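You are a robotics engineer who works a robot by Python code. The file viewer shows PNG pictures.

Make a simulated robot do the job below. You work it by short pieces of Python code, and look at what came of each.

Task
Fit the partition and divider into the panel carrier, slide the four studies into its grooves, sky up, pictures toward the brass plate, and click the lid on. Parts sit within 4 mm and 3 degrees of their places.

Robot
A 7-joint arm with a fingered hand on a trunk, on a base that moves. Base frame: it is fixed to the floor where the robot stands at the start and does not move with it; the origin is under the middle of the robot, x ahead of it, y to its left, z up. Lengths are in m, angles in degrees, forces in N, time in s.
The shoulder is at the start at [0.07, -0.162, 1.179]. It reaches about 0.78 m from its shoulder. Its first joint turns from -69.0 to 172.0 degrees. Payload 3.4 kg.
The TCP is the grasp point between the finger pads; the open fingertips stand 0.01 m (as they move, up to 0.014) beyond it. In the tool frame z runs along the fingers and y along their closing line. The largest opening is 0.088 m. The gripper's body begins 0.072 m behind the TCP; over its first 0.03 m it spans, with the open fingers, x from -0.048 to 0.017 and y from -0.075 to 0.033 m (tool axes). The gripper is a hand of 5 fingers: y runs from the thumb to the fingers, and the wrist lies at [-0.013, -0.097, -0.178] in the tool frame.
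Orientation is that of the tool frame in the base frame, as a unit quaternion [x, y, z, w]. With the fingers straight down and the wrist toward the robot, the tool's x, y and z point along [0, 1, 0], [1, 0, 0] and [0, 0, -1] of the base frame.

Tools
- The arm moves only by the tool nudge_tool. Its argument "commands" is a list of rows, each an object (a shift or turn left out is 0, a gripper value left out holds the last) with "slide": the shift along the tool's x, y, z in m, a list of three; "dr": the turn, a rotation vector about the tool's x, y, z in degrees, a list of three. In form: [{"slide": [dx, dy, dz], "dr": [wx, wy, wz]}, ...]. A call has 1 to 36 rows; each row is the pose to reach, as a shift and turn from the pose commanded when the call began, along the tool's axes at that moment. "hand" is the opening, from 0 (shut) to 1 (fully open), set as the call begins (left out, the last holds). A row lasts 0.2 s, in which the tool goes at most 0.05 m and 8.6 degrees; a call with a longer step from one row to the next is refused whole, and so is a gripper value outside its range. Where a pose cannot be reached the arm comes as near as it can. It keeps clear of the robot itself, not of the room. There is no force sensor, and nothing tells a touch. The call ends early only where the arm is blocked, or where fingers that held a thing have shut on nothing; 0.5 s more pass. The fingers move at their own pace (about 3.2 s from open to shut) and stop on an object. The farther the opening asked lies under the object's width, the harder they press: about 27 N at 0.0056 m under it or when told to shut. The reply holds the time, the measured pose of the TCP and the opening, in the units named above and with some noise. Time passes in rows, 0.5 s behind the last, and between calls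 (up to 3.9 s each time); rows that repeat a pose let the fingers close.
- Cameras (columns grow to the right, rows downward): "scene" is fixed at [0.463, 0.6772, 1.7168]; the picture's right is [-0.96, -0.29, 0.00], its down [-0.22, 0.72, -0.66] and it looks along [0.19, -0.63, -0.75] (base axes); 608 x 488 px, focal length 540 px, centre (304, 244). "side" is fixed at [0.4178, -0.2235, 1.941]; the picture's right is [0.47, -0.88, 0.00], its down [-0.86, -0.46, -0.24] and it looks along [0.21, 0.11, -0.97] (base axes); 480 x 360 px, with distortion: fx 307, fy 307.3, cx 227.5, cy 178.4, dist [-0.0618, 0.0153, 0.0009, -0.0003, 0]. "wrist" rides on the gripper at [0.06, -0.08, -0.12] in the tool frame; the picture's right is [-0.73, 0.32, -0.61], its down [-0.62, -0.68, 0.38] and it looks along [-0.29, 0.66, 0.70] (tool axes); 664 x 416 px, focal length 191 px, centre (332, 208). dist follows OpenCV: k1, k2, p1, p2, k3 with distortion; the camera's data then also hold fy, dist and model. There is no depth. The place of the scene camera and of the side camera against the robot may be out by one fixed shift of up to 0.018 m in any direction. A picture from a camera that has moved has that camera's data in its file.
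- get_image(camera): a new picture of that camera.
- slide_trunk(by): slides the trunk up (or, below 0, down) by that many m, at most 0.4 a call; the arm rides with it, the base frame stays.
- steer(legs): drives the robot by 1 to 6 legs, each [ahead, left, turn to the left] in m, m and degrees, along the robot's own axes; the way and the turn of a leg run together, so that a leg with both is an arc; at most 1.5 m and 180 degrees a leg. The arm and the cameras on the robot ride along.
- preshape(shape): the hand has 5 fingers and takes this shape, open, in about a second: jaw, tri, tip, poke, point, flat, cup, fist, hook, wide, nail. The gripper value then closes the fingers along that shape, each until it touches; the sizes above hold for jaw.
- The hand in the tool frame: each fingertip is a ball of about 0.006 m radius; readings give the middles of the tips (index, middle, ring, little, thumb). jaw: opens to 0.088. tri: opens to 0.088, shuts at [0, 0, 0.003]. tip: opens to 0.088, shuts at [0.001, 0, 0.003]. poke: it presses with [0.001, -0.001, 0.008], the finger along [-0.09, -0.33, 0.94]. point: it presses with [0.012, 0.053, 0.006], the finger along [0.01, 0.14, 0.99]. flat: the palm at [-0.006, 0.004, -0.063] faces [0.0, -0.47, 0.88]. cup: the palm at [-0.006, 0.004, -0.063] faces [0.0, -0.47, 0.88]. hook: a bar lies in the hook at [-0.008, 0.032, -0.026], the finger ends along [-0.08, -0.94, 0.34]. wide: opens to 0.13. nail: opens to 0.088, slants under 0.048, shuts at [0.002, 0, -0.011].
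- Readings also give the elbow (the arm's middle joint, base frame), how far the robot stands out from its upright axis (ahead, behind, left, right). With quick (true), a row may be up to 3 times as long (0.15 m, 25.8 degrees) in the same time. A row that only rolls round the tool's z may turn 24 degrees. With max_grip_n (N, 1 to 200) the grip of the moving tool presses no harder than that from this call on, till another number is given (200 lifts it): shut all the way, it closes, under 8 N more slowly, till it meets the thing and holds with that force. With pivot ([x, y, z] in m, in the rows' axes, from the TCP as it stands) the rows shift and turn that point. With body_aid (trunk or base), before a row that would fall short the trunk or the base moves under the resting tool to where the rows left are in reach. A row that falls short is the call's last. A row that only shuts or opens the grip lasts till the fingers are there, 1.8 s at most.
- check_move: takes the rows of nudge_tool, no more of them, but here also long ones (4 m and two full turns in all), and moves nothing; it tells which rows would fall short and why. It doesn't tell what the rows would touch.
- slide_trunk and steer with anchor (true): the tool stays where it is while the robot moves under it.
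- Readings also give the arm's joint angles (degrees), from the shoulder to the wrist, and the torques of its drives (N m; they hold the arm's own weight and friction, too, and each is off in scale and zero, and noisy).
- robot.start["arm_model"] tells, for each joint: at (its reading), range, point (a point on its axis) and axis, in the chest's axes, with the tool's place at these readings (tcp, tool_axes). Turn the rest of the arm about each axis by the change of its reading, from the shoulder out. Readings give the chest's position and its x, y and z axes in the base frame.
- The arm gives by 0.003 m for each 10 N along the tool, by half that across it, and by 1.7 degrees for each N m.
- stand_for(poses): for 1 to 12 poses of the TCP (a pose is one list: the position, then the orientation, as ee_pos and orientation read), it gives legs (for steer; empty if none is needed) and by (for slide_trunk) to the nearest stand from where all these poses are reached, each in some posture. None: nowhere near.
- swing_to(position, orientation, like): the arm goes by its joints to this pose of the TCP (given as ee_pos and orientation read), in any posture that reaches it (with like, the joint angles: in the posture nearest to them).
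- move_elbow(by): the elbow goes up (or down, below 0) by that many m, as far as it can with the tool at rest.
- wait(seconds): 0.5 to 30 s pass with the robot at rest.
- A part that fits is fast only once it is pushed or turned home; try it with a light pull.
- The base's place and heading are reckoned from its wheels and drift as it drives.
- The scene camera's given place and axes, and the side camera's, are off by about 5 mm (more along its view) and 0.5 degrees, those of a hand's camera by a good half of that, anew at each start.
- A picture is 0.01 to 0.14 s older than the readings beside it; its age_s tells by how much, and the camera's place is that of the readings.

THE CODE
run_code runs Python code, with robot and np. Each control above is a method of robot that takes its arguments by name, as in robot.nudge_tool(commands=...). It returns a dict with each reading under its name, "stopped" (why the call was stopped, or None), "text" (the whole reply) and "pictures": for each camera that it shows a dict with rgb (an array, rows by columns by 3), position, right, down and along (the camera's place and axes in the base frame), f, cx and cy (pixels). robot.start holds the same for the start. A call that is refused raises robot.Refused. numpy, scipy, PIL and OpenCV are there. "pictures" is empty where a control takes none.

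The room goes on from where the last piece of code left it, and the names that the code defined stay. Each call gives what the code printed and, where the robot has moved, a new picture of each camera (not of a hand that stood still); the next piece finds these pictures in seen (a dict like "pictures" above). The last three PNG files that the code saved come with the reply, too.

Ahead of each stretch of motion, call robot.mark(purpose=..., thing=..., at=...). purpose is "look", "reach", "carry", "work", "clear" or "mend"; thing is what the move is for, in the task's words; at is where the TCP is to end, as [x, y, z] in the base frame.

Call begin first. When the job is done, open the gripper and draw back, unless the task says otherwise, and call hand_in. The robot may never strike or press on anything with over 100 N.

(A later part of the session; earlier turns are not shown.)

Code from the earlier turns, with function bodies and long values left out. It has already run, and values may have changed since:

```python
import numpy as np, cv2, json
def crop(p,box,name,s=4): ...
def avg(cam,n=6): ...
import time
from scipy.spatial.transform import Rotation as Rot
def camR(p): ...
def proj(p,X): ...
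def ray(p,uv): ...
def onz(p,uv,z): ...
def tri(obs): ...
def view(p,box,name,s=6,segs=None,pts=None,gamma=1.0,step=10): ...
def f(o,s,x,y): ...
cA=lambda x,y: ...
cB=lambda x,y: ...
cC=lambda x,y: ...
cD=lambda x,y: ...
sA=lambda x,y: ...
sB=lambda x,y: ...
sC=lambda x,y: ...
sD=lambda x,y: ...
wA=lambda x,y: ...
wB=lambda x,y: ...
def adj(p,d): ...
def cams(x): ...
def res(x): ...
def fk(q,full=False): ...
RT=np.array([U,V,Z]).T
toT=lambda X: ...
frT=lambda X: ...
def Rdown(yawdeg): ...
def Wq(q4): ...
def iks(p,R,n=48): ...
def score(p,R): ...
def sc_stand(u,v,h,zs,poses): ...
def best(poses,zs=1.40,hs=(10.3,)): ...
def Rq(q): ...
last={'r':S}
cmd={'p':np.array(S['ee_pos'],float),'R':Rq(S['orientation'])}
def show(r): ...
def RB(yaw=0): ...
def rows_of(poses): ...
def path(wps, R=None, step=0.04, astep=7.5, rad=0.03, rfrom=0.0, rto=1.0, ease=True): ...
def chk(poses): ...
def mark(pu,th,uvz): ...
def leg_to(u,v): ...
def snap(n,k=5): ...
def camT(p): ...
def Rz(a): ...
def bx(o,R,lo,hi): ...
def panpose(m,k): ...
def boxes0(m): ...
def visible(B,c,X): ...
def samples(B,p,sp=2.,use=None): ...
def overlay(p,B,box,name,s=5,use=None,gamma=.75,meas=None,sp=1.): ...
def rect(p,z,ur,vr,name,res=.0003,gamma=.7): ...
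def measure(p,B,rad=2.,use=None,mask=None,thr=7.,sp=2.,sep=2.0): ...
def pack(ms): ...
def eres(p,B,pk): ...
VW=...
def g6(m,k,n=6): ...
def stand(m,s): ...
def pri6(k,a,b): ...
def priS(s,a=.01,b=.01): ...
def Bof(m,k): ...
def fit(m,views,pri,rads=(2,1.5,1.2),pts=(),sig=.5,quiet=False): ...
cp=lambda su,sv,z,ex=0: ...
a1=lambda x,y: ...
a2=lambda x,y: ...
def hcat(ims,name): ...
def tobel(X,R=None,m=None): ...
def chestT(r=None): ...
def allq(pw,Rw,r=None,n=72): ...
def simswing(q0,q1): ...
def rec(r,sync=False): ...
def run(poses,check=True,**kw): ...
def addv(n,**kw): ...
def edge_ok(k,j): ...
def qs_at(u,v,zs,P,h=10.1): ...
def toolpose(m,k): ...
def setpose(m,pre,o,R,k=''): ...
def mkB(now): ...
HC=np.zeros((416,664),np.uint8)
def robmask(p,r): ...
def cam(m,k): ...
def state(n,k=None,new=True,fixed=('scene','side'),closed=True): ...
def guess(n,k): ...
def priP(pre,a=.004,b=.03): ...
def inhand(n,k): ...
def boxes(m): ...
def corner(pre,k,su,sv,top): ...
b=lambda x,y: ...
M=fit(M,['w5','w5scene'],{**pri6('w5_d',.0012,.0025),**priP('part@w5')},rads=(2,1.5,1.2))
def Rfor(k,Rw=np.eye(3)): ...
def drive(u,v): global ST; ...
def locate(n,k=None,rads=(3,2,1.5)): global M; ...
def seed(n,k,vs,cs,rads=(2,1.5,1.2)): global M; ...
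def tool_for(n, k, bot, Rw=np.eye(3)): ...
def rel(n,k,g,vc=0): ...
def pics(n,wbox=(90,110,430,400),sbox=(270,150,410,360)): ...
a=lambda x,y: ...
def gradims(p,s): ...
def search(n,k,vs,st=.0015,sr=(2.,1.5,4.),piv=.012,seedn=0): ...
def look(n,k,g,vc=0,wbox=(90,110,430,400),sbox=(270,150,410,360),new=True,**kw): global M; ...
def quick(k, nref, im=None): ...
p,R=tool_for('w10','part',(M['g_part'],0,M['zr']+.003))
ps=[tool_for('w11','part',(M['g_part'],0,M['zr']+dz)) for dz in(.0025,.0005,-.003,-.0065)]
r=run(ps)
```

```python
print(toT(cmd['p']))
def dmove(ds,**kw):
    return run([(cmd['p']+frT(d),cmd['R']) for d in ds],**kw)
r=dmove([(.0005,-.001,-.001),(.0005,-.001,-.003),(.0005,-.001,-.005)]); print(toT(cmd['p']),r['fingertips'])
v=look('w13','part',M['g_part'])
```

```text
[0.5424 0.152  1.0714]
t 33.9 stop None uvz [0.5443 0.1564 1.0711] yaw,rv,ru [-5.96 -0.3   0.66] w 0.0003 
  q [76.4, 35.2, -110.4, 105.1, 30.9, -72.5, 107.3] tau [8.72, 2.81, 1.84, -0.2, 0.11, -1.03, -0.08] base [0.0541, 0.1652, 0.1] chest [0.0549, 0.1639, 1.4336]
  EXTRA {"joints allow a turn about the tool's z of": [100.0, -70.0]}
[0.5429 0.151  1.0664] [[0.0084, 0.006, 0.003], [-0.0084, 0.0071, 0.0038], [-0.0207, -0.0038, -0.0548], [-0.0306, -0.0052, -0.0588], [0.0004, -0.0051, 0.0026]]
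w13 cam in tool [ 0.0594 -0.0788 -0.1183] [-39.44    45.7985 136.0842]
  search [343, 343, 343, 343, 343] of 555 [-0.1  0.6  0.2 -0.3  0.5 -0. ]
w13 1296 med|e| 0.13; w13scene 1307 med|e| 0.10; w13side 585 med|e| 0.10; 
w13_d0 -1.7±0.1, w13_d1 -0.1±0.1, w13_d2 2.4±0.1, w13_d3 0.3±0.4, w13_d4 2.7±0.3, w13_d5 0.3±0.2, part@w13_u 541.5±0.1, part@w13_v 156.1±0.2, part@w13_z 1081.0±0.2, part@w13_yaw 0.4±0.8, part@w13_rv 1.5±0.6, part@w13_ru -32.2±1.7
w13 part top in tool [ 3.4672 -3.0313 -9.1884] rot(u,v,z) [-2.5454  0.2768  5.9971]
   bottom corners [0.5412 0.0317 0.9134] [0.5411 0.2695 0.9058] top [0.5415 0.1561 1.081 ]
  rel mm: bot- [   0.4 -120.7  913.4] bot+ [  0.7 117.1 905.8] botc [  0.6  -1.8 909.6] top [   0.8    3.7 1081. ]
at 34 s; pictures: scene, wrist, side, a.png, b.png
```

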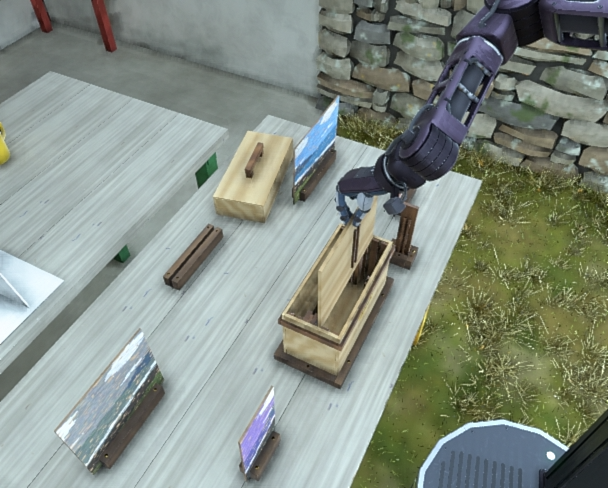

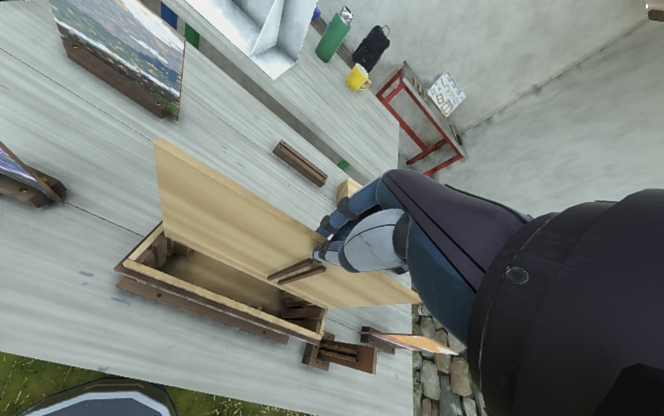

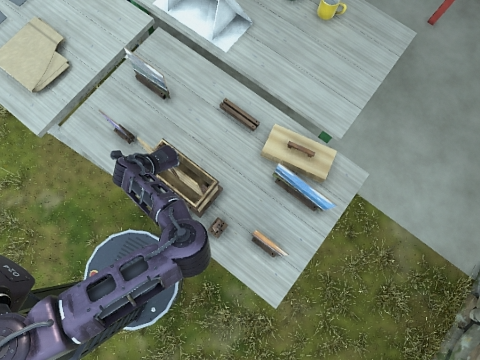

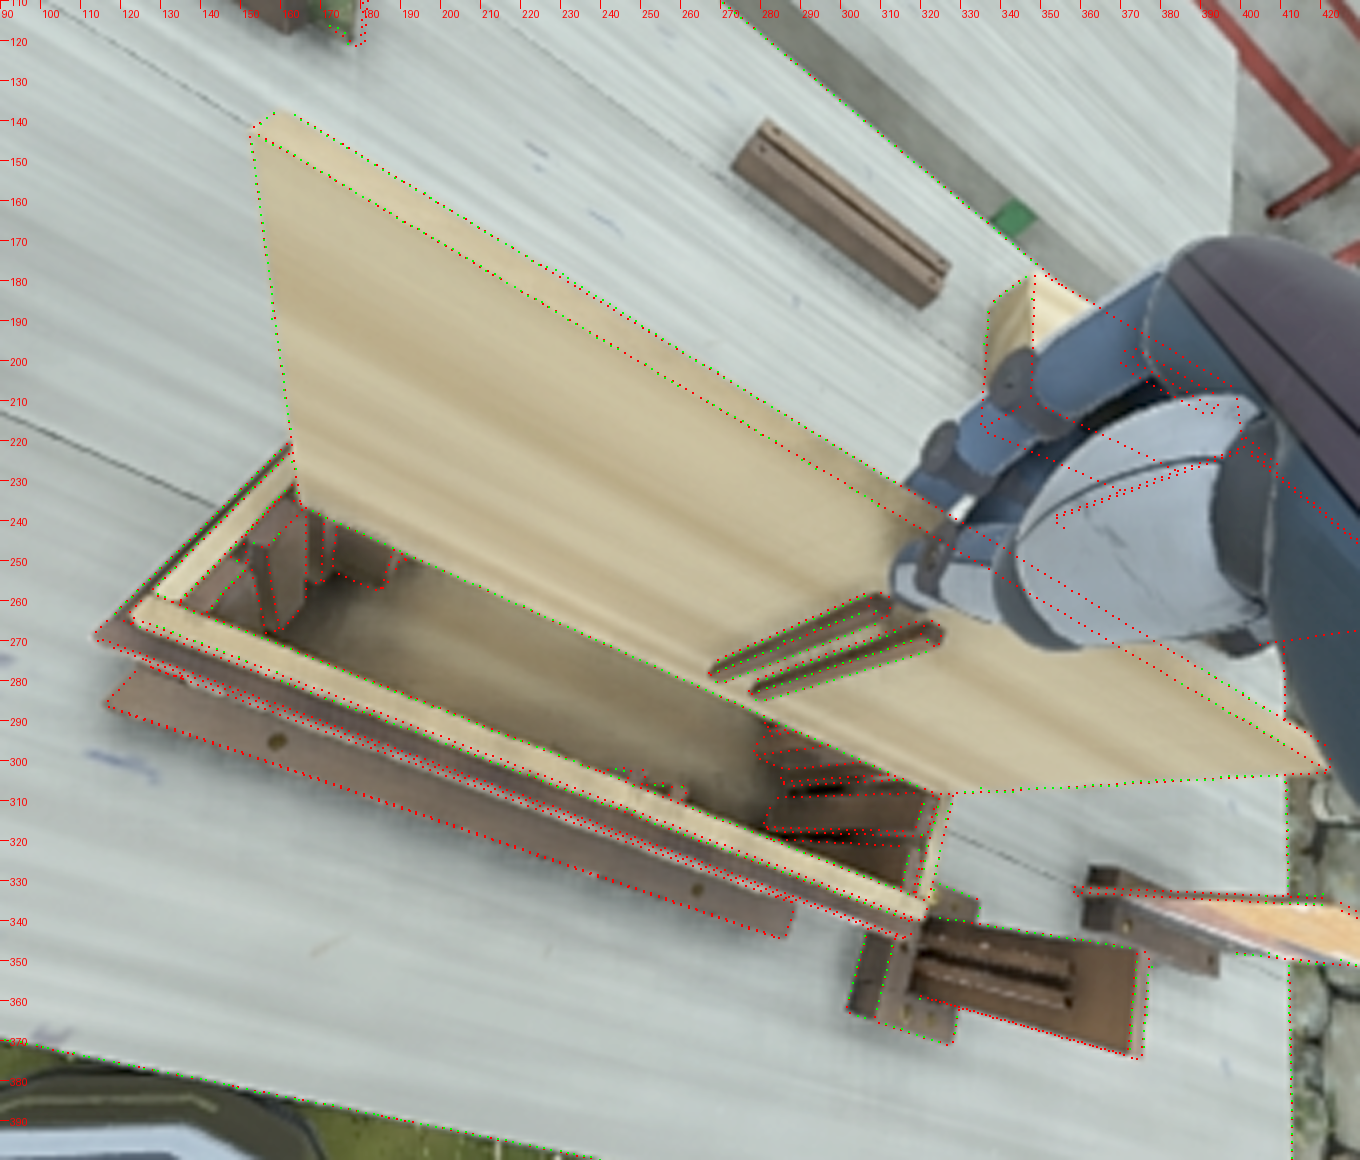

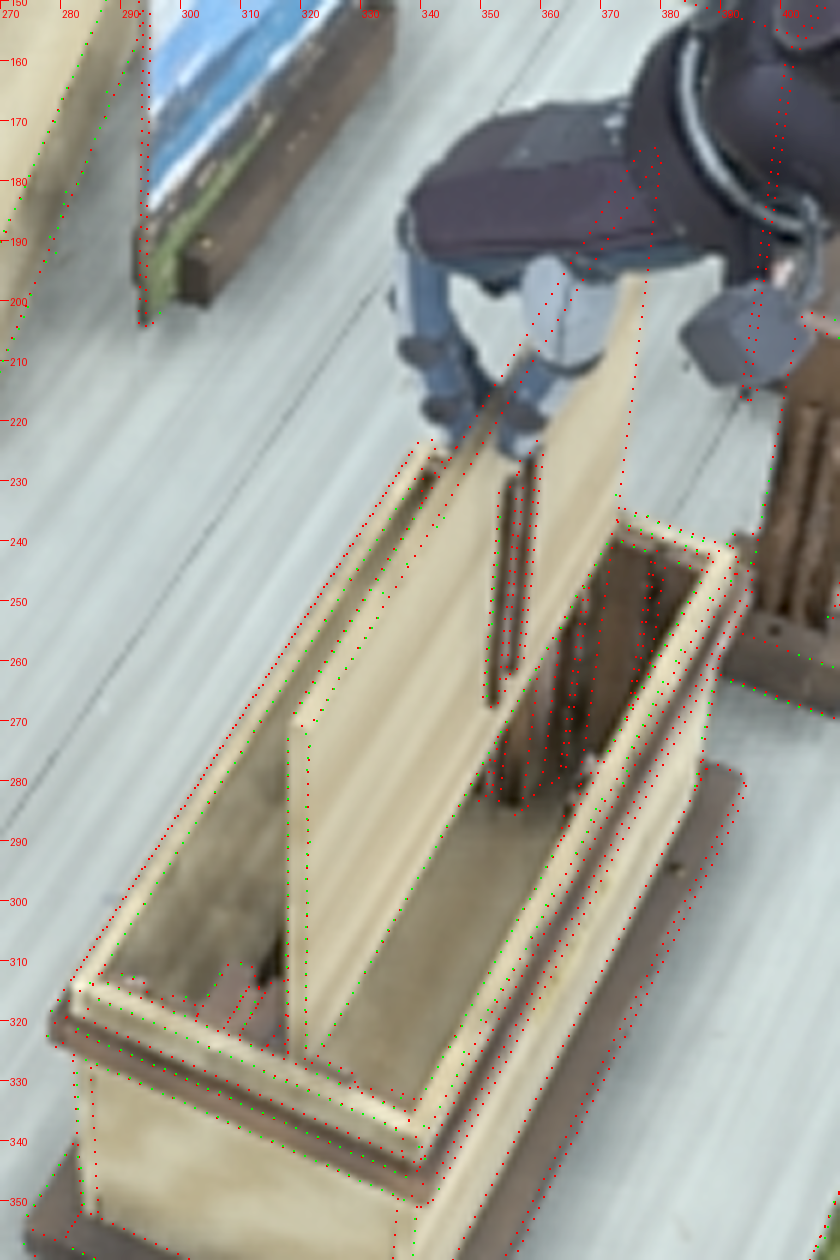

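```python
Mold=dict(M)
def tipfn(n,t):
    def fn(m):
        p,R=toolpose(m,n); return p+R@np.array(t)
    return fn
tippts=[('w4',tipfn('w4',[.0069,.0213,.0028]),np.array([326.8,222.2])),('w4',tipfn('w4',[-.0067,.021,.0028]),np.array([338.7,231.9]))]
geo2={k:(None,.002) for k in 'z0 tz tu0 tu1 tv0 tv1 tyaw a b t zr e zl1 zl0 a2 b2 zp du dv da db dz lu lv la lb lz lyaw zt g_blue g_gray gw rd gb gs gd pgd gdw part_t part_w part_h div_t div_w div_u div_v div_z prz'.split()}
pri={**geo2,**pri6('mt',.003,.005),**priS(1),**priS(2),**pri6('scene_d',.006,.008),**pri6('side_d',.006,.008),'df':(0,.3),'dcx':(0,.4),'dcy':(0,.4)}
vs=['scene','side','w0','w1','w2','w4']
for n in('w6','w7','w10','w13'): vs+=[n,n+'scene',n+'side']; pri.update(priP('part@'+n))
for n in vs:
    if 'st' in VW[n]: pri.update(pri6(n+'_d',.0012,.0025))
t0=time.time()
M=fit(M,vs,pri,rads=(1.2,1.2),pts=tippts,quiet=True); print(time.time()-t0)
print({k:round(M[k]*1e3,1) for k in list(geo2)+['mt0','mt1','mt2','mt3','mt4','mt5','df','dcx','dcy','S2_0','S2_1']})
rel('w13','part',M['g_part'])
view(cam(M,'w13'),(300,290,340,335),'a.png',24,gamma=.6,step=5)
view(cam(M,'w13scene'),(352,222,392,262),'b.png',24,gamma=.6,step=5)
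hcat([rect(cam(M,k),M['zt'],(.51,.565),(.022,.05),None,.0001) for k in('w1','w7','scene','w13scene','w13')],'c.png')
```

```text
47.92544102668762
{'z0': np.float64(768.4), 'tz': np.float64(767.3), 'tu0': np.float64(395.6), 'tu1': np.float64(1041.7), 'tv0': np.float64(-416.7), 'tv1': np.float64(716.8), 'tyaw': np.float64(3.1), 'a': np.float64(57.9), 'b': np.float64(126.5), 't': np.float64(6.2), 'zr': np.float64(916.9), 'e': np.float64(5.2), 'zl1': np.float64(903.2), 'zl0': np.float64(889.8), 'a2': np.float64(72.5), 'b2': np.float64(140.3), 'zp': np.float64(786.9), 'du': np.float64(495.3), 'dv': np.float64(-66.3), 'da': np.float64(31.5), 'db': np.float64(24.3), 'dz': np.float64(797.1), 'lu': np.float64(918.8), 'lv': np.float64(-134.3), 'la': np.float64(63.4), 'lb': np.float64(132.3), 'lz': np.float64(829.6), 'lyaw': np.float64(224.2), 'zt': np.float64(914.8), 'g_blue': np.float64(34.2), 'g_gray': np.float64(8.3), 'gw': np.float64(2.3), 'rd': np.float64(5.9), 'gb': np.float64(100.5), 'gs': np.float64(11.5), 'gd': np.float64(-14.9), 'pgd': np.float64(-14.6), 'gdw': np.float64(4.7), 'part_t': np.float64(5.7), 'part_w': np.float64(237.9), 'part_h': np.float64(171.2), 'div_t': np.float64(7.4), 'div_w': np.float64(33.2), 'div_u': np.float64(495.7), 'div_v': np.float64(-66.0), 'div_z': np.float64(938.6), 'prz': np.float64(31.4), 'mt0': np.float64(-0.6), 'mt1': np.float64(-2.5), 'mt2': np.float64(-3.3), 'mt3': np.float64(-7.9), 'mt4': np.float64(-0.7), 'mt5': np.float64(-5.6), 'df': np.float64(-205.5), 'dcx': np.float64(-652.4), 'dcy': np.float64(424.8), 'S2_0': np.float64(1.1), 'S2_1': np.float64(-8.4)}
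  rel mm: bot- [   0.4 -120.7  913.3] bot+ [  0.6 117.1 905.7] botc [  0.5  -1.8 909.5] top [   0.9    3.7 1080.6]
at 34 s; pictures: a.png, b.png, c.png
```

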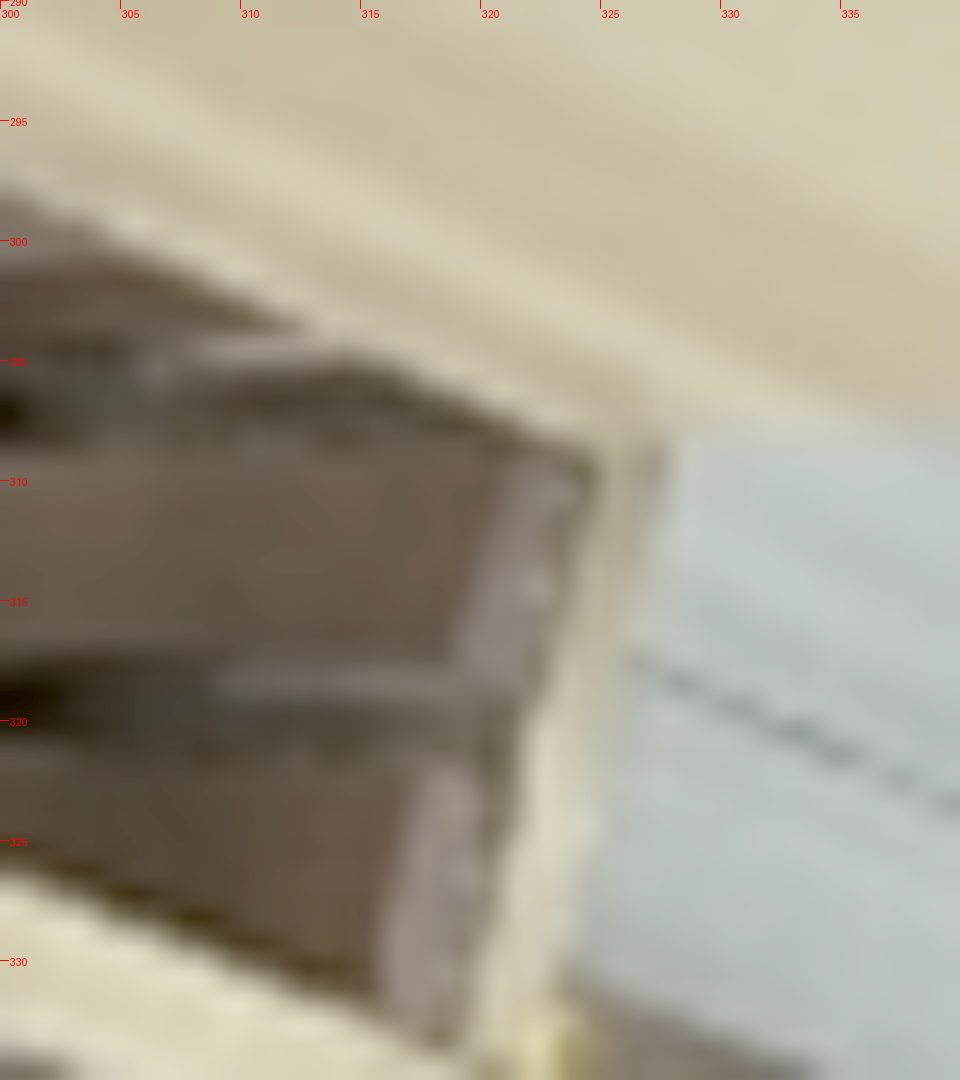

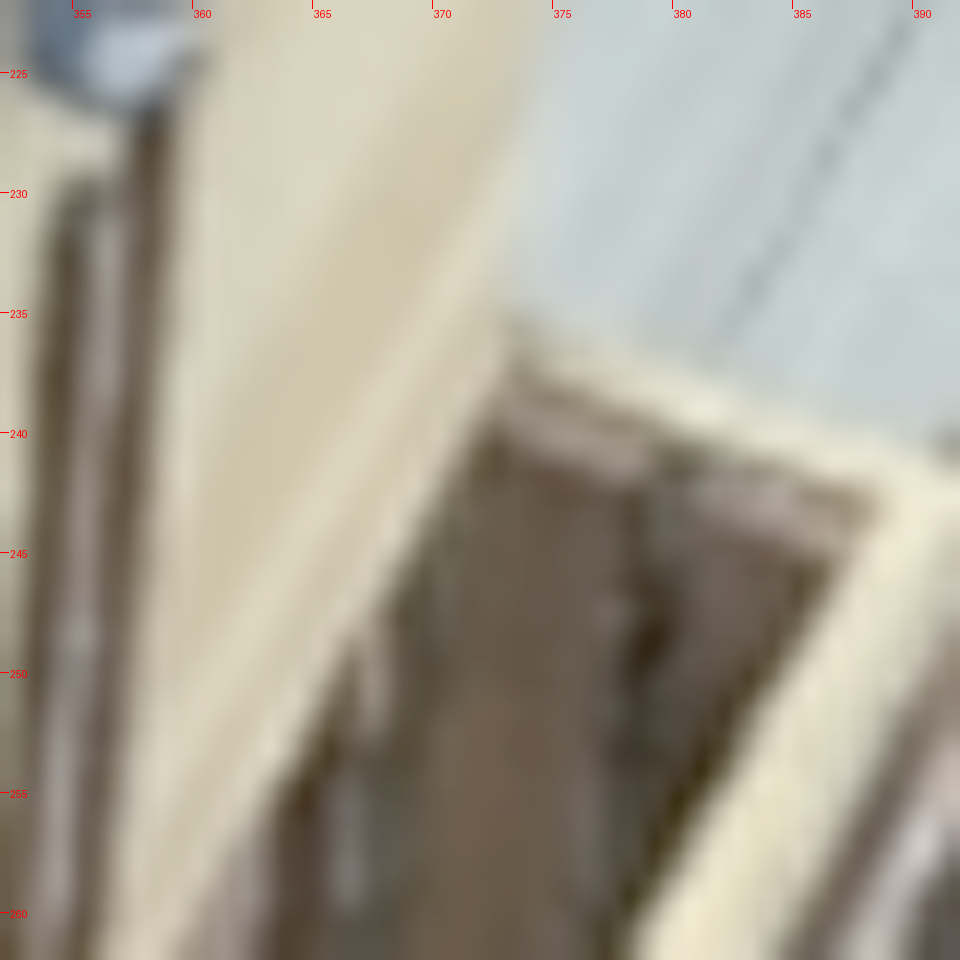

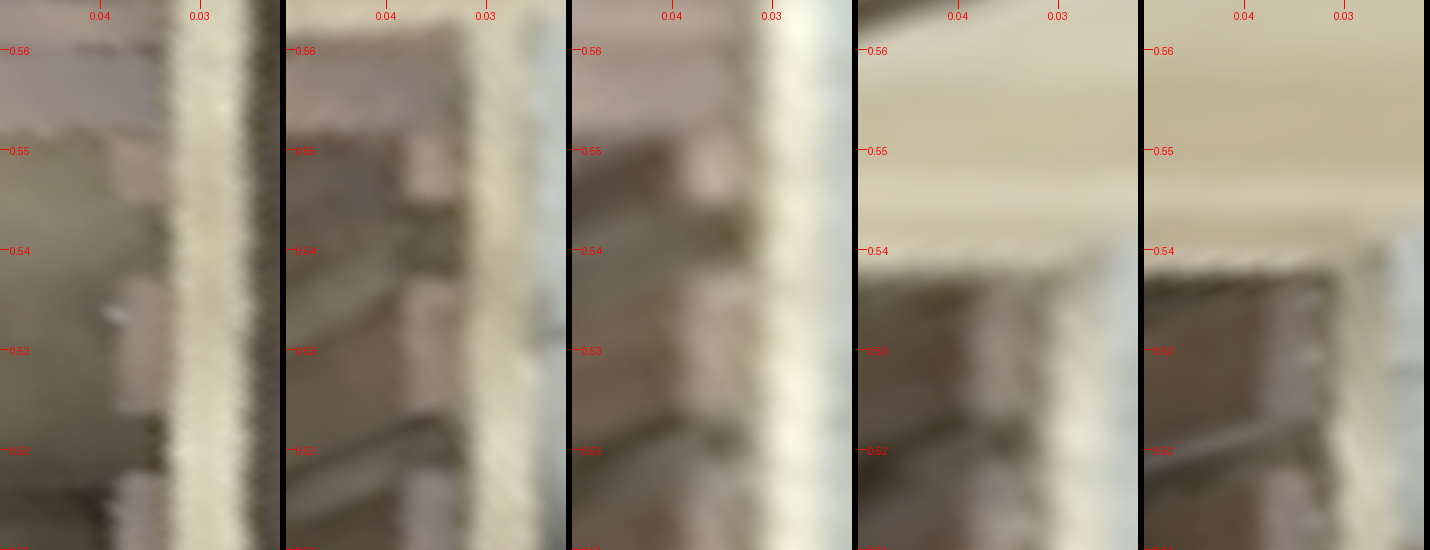

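```python
mark('mend','partition',(.542,.155,1.074))
inhand('w13','part')
r=dmove([(0,.002,.004),(-.0007,.0035,.008)]); print(toT(cmd['p']),r['fingertips'])
v=look('w14','part',M['g_part'])
```

```text
w13 part top in tool [ 6.6424 -3.7292 -9.3336] rot(u,v,z) [-2.5411  0.3985  6.0323]
   bottom corners [0.5413 0.0317 0.9133] [0.5411 0.2695 0.9057] top [0.5416 0.1561 1.0806]
t 34.7 stop None uvz [0.5433 0.1563 1.074 ] yaw,rv,ru [-6.21 -0.14  0.49] w 0.0003 
  q [76.7, 35.1, -110.1, 105.9, 31.5, -73.5, 107.1] tau [12.79, 0.03, 4.88, 0.71, -0.62, -0.13, 0.07] base [0.0541, 0.1651, 0.1] chest [0.0554, 0.161, 1.4335]
  EXTRA {"joints allow a turn about the tool's z of": [100.0, -70.0]}
[0.5422 0.1545 1.0744] [[0.0067, 0.0051, 0.0027], [-0.0091, 0.0079, 0.0034], [-0.0207, -0.0038, -0.0548], [-0.0306, -0.0052, -0.0588], [-0.0001, -0.0064, 0.003]]
w14 cam in tool [ 0.0589 -0.0804 -0.1197] [-39.2751  45.7516 136.019 ]
  search [368, 368, 368, 368, 368] of 566 [-0.1 -0.5  0.   0.7 -0.3  0.1]
w14 1288 med|e| 0.10; w14scene 1293 med|e| 0.10; w14side 582 med|e| 0.10; 
w14_d0 0.7±0.1, w14_d1 -0.5±0.1, w14_d2 0.8±0.1, w14_d3 -0.1±0.4, w14_d4 1.2±0.3, w14_d5 -1.3±0.2, part@w14_u 540.5±0.1, part@w14_v 153.8±0.2, part@w14_z 1083.5±0.2, part@w14_yaw 6.2±0.8, part@w14_rv -3.4±0.6, part@w14_ru -8.3±1.6
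w14 part top in tool [ 5.4683 -3.6518 -8.9938] rot(u,v,z) [-1.0314 -0.0619  6.516 ]
   bottom corners [0.5418 0.0334 0.9134] [0.5403 0.2713 0.9114] top [0.5405 0.1538 1.0835]
  rel mm: bot- [   1.  -119.   913.4] bot+ [ -0.1 118.9 911.4] botc [  0.4  -0.  912.4] top [  -0.1    1.4 1083.5]
at 35 s; pictures: scene, wrist, side, a.png, b.png
```

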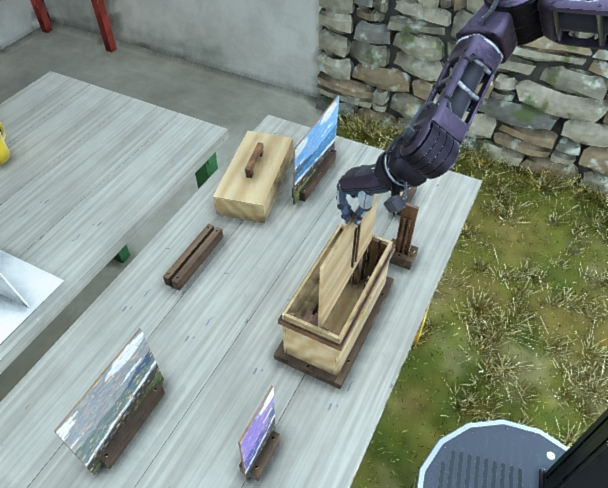

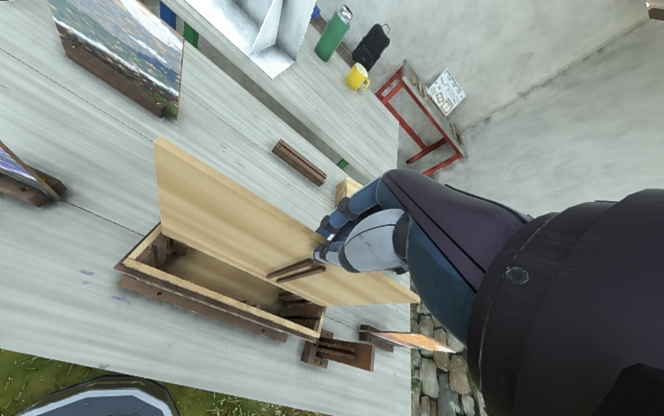

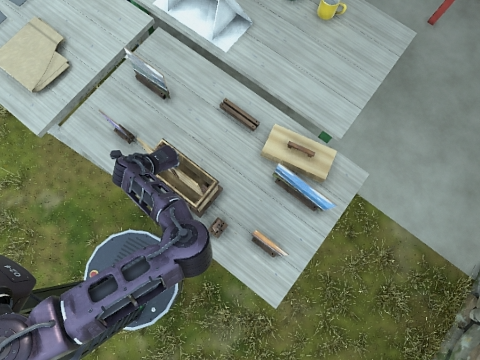

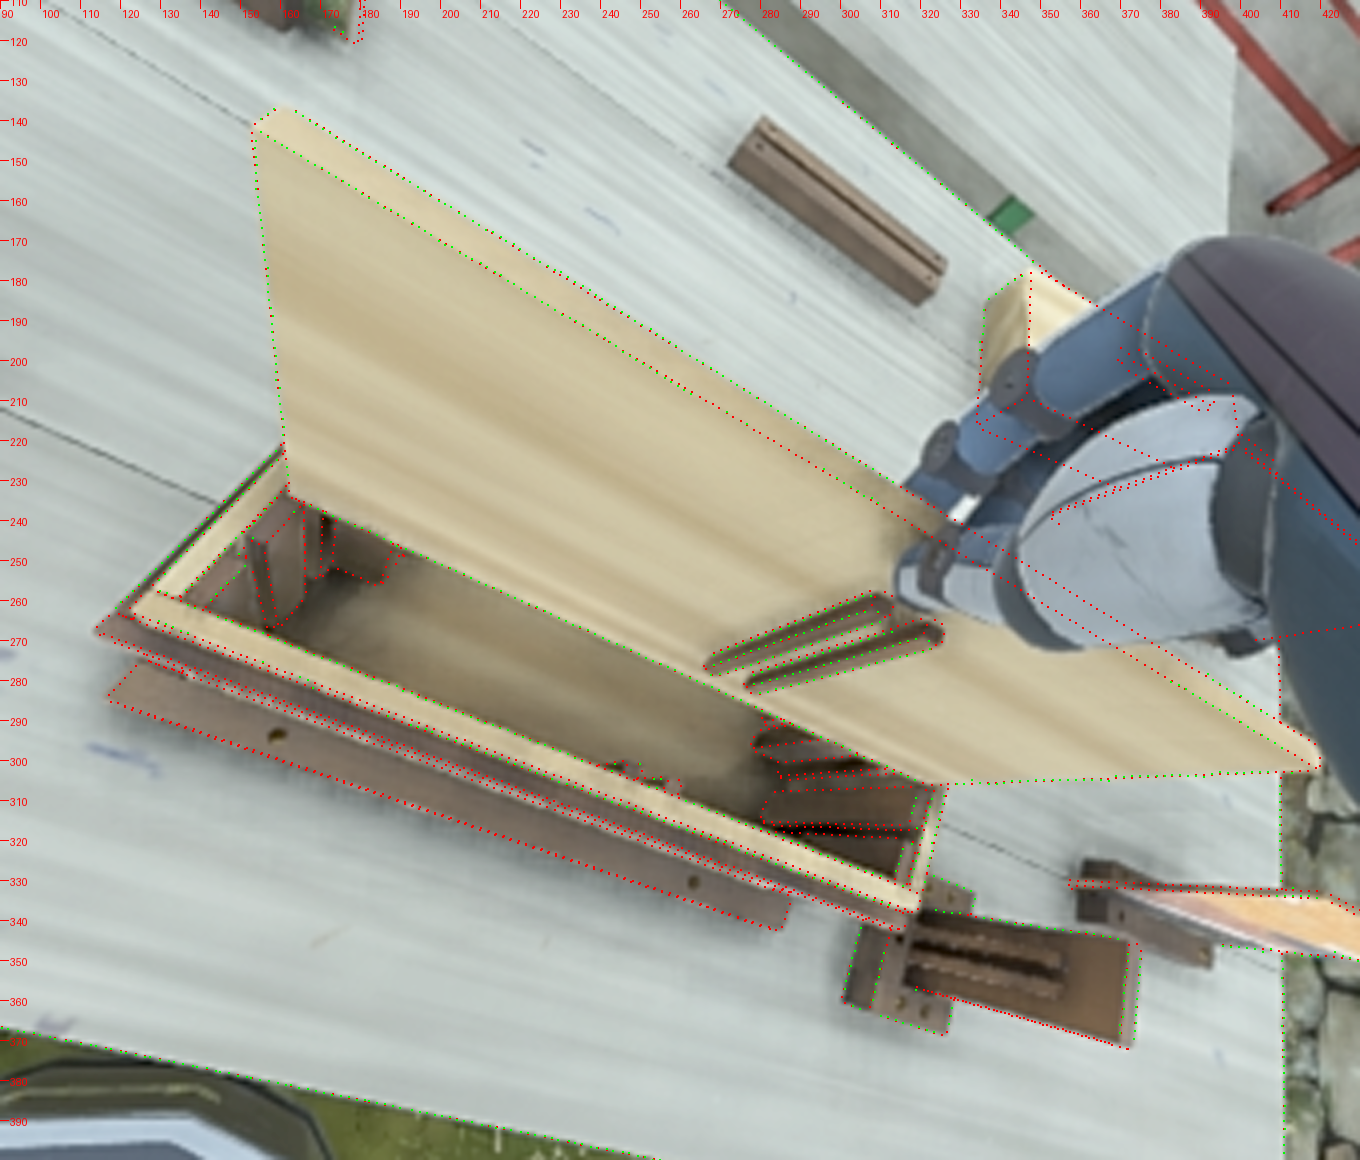

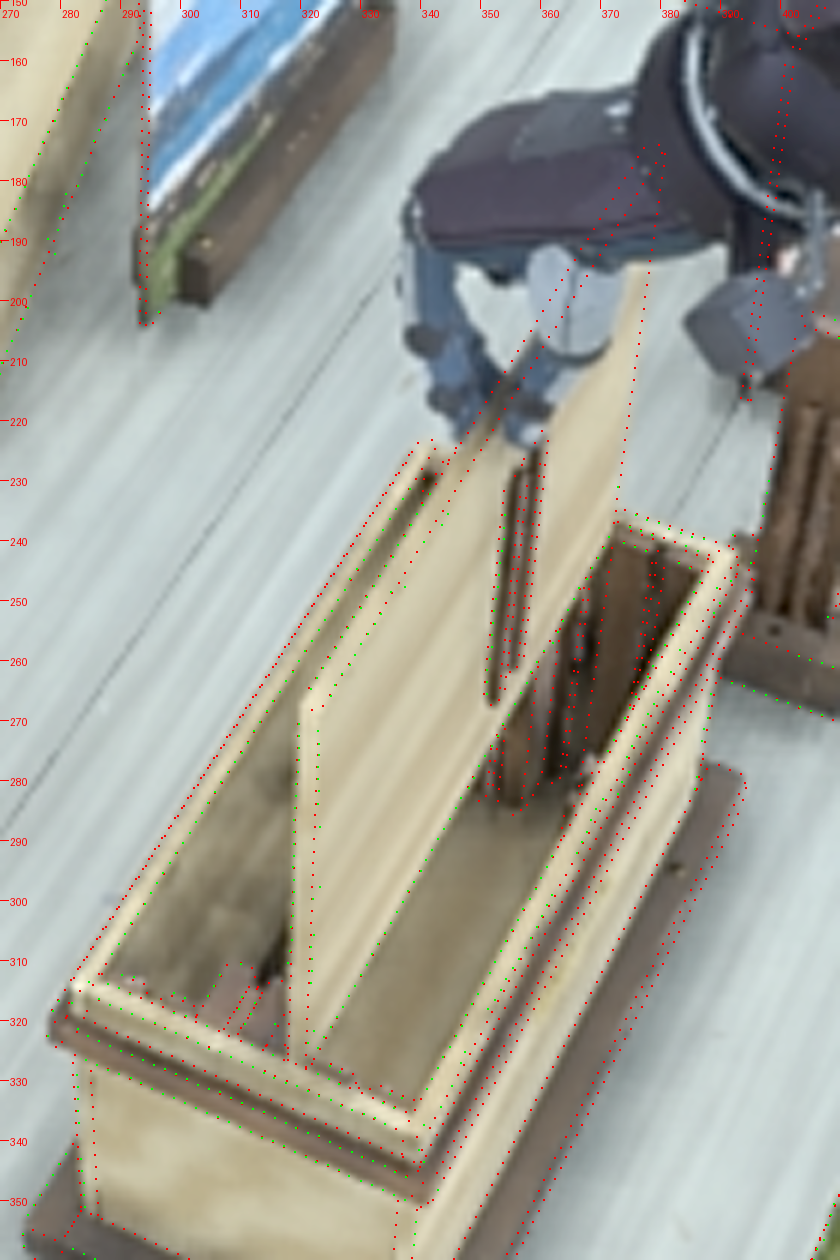

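```python
def dmove(ds,**kw):
    ps=[]
    for d in ds:
        d=list(d)+[0]*(6-len(d)); ps.append((cmd['p']+frT(d[:3]),RT@Rot.from_rotvec([d[5],d[4],d[3]],degrees=True).as_matrix()@RT.T@cmd['R']))
    return run(ps,**kw)
r=dmove([(-.0004,-.0003,0,-.4),(-.0007,-.0005,0,-.7),(-.0007,-.0005,-.001,-.8),(-.0007,-.0007,-.004,-.8)]); print(toT(cmd['p']),r['fingertips'])
v=look('w15','part',M['g_part'])
```

```text
t 35.7 stop None uvz [0.5441 0.1546 1.0706] yaw,rv,ru [-7.1  -0.55  0.74] w 0.0003 
  q [76.0, 35.0, -109.9, 105.7, 30.7, -74.0, 108.3] tau [12.01, 0.09, 4.79, 0.56, -0.68, -0.1, 0.1] base [0.0541, 0.1652, 0.1] chest [0.0555, 0.1612, 1.4335]
  EXTRA {"joints allow a turn about the tool's z of": [100.0, -70.0]}
[0.5415 0.1538 1.0704] [[0.0067, 0.0051, 0.0027], [-0.0091, 0.0079, 0.0034], [-0.0207, -0.0038, -0.0548], [-0.0306, -0.0052, -0.0588], [-0.0001, -0.0064, 0.003]]
w15 cam in tool [ 0.0595 -0.0805 -0.1199] [-39.3196  45.6097 136.1272]
  search [367, 367, 367, 367, 367] of 566 [-0.1 -0.   0.1  0.   0.3  0.1]
w15 1309 med|e| 0.10; w15scene 1291 med|e| 0.10; w15side 580 med|e| 0.10; 
w15_d0 -0.3±0.1, w15_d1 0.9±0.1, w15_d2 1.3±0.1, w15_d3 0.1±0.4, w15_d4 0.6±0.2, w15_d5 -0.5±0.2, part@w15_u 540.2±0.1, part@w15_v 154.0±0.2, part@w15_z 1080.7±0.2, part@w15_yaw -3.2±0.8, part@w15_rv -3.1±0.6, part@w15_ru -2.2±1.6
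w15 part top in tool [ 5.3991 -3.6216 -8.9644] rot(u,v,z) [-0.9593  0.2914  6.9298]
   bottom corners [0.5403 0.0347 0.9098] [0.5411 0.2725 0.9093] top [0.5402 0.154  1.0807]
  rel mm: bot- [  -0.6 -117.7  909.8] bot+ [  0.6 120.1 909.3] botc [  0.    1.2 909.5] top [  -0.5    1.6 1080.7]
at 36 s; pictures: scene, wrist, side, a.png, b.png
```

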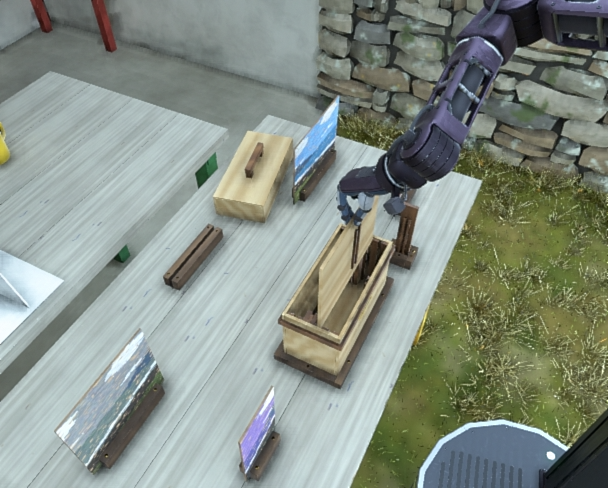

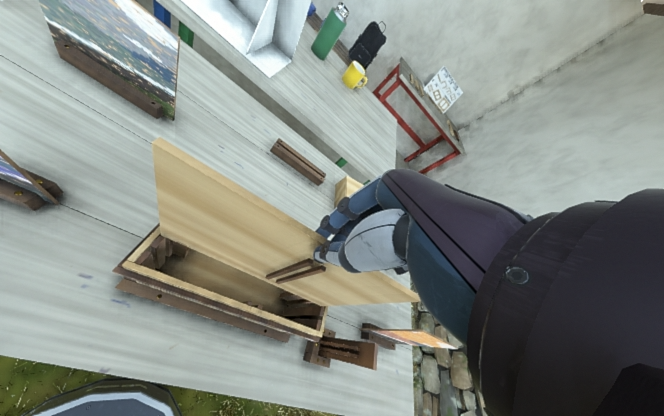

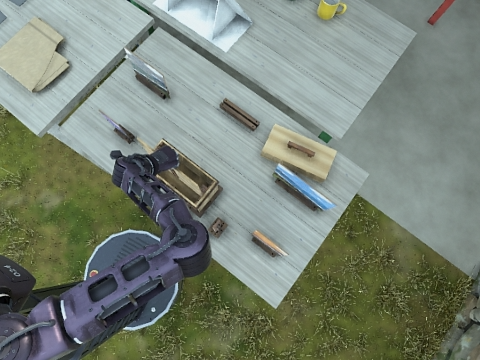

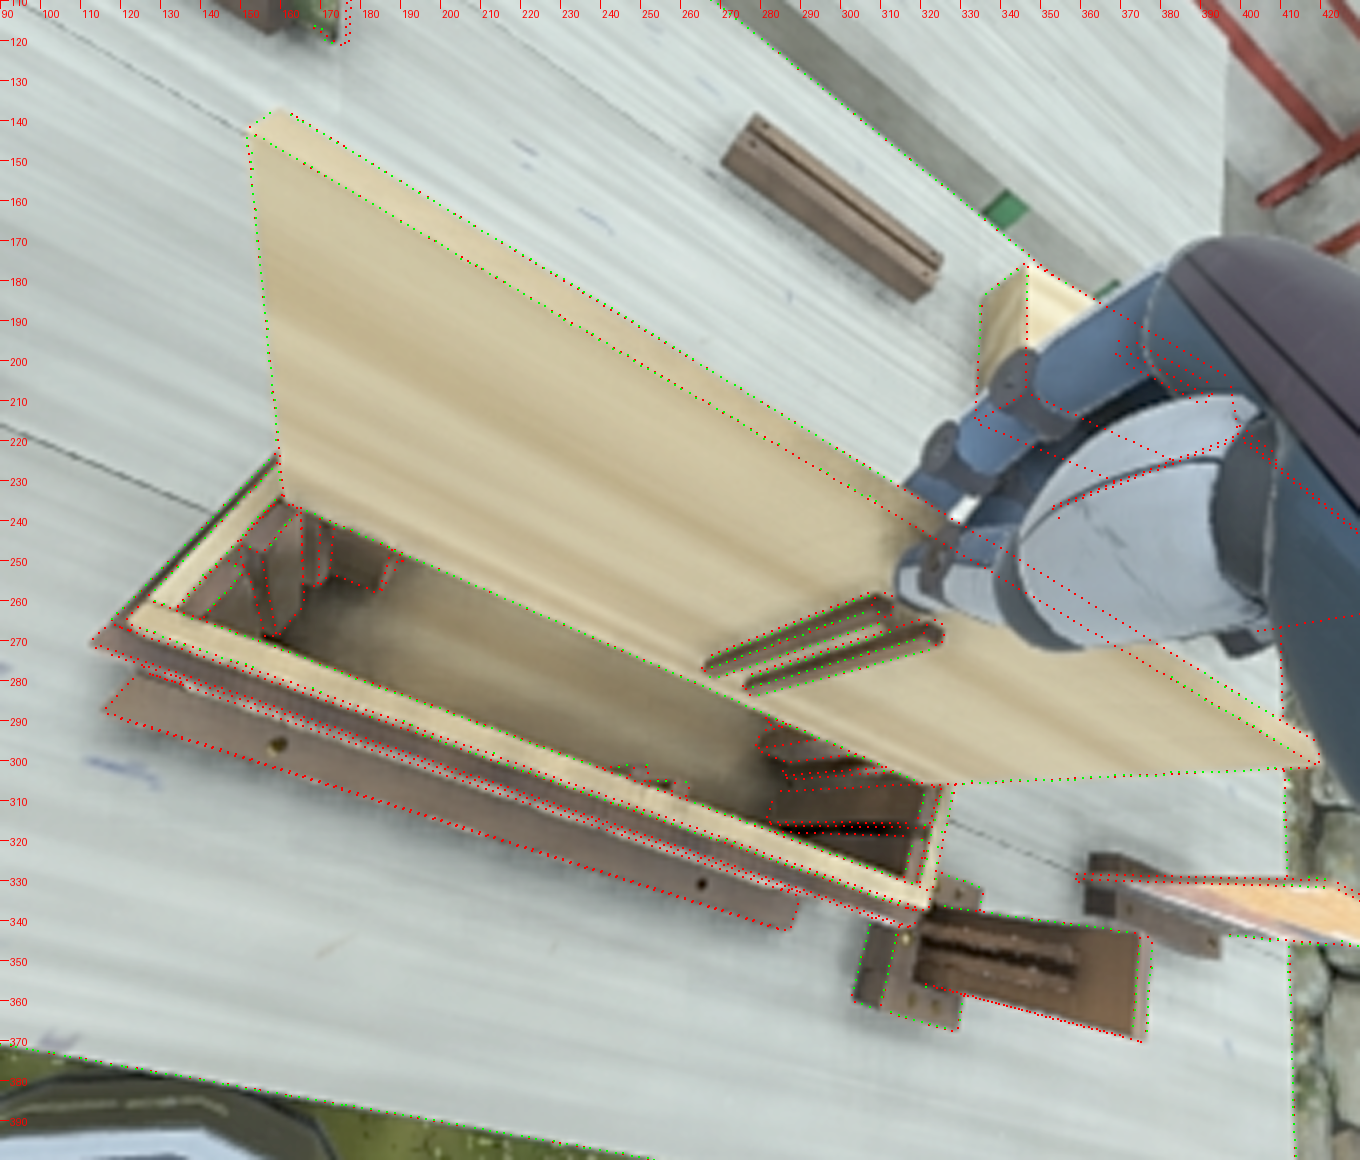

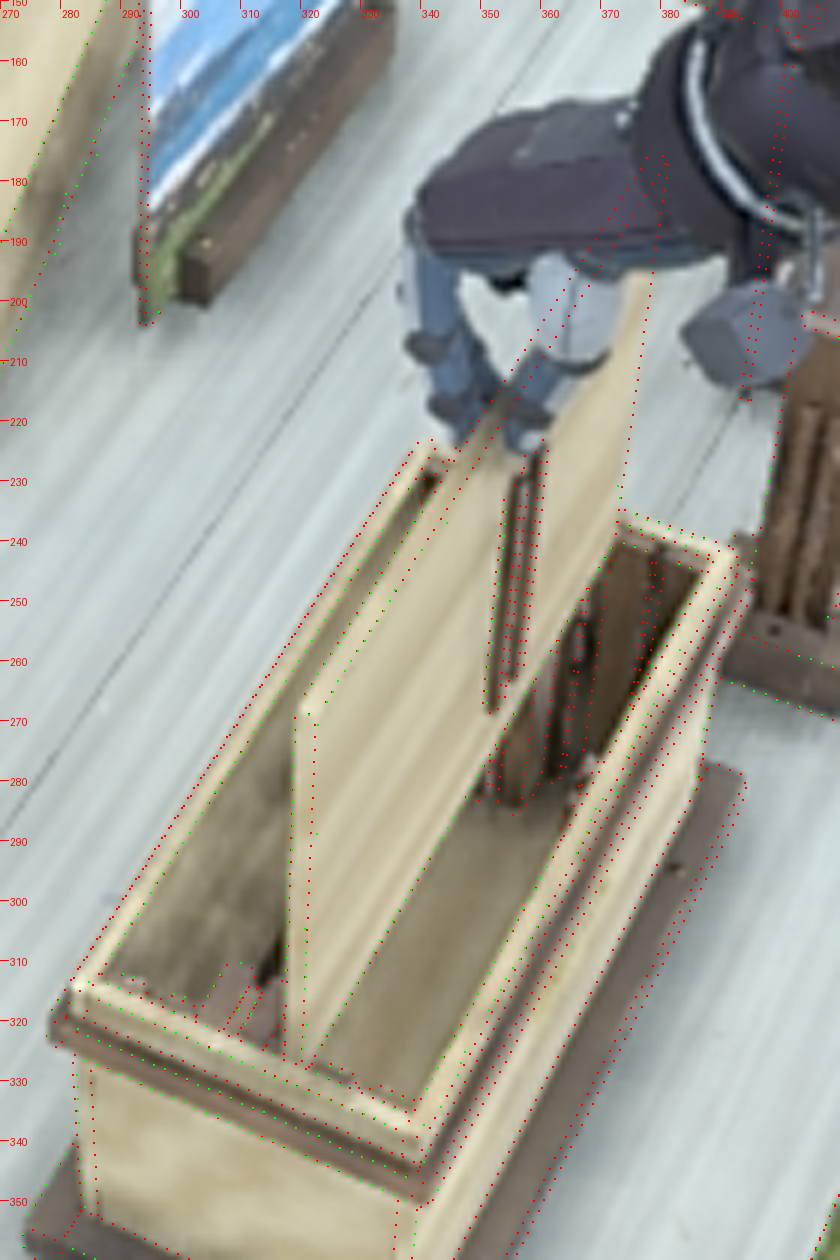

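```python
mark('carry','partition',(.542,.153,.935))
zs=np.cumsum([.006,.012,.018,.02,.02,.02,.016,.01,.006])
r=dmove([(.0005*min(1,z/.03),-.001*min(1,z/.03),-z,.5*min(1,z/.03)) for z in zs]); print(toT(cmd['p']),r['fingertips'])
v=look('w16','part',M['g_part'],wbox=(70,100,430,416),sbox=(270,190,410,390),sr=(1,1,1.5))
```

```text
t 37.8 stop None uvz [0.5447 0.154  0.9424] yaw,rv,ru [-6.78 -0.22  0.9 ] w 0.0003 
  q [61.4, 26.7, -113.5, 82.7, 19.3, -59.8, 113.3] tau [12.02, 0.2, 3.94, 0.98, -0.63, -0.06, 0.08] base [0.0541, 0.1652, 0.1] chest [0.0554, 0.1613, 1.434]
  EXTRA {"joints allow a turn about the tool's z of": [90.0, -120.0]}
[0.542  0.1528 0.9424] [[0.0081, 0.0049, 0.0033], [-0.0033, 0.007, 0.0042], [-0.0207, -0.0038, -0.0548], [-0.0306, -0.0052, -0.0588], [-0.0005, -0.006, 0.0027]]
w16 cam in tool [ 0.0594 -0.0813 -0.1189] [-39.5041  45.6997 135.9573]
  search [229, 229, 229, 229, 229] of 450 [-0.2  0.4 -0.   0.2  2.2  0.1]
w16 1715 med|e| 0.19; w16scene 1102 med|e| 0.10; w16side 636 med|e| 0.10; 
w16_d0 0.1±0.0, w16_d1 -0.4±0.1, w16_d2 3.8±0.1, w16_d3 1.1±0.3, w16_d4 0.2±0.2, w16_d5 -1.2±0.2, part@w16_u 539.6±0.1, part@w16_v 151.6±0.3, part@w16_z 956.3±0.2, part@w16_yaw 5.7±2.5, part@w16_rv 23.1±1.7, part@w16_ru 2.7±4.0
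w16 part top in tool [  5.0006  -4.6514 -11.0218] rot(u,v,z) [-0.7905  1.5972  7.0829]
   bottom corners [0.5363 0.0332 0.7849] [0.535  0.271  0.7856] top [0.5396 0.1516 0.9563]
  rel mm: bot- [  -4.5 -119.2  784.9] bot+ [ -5.4 118.6 785.6] botc [ -5.   -0.3 785.2] top [ -1.   -0.8 956.3]
at 38 s; pictures: scene, wrist, side, a.png, b.png
```

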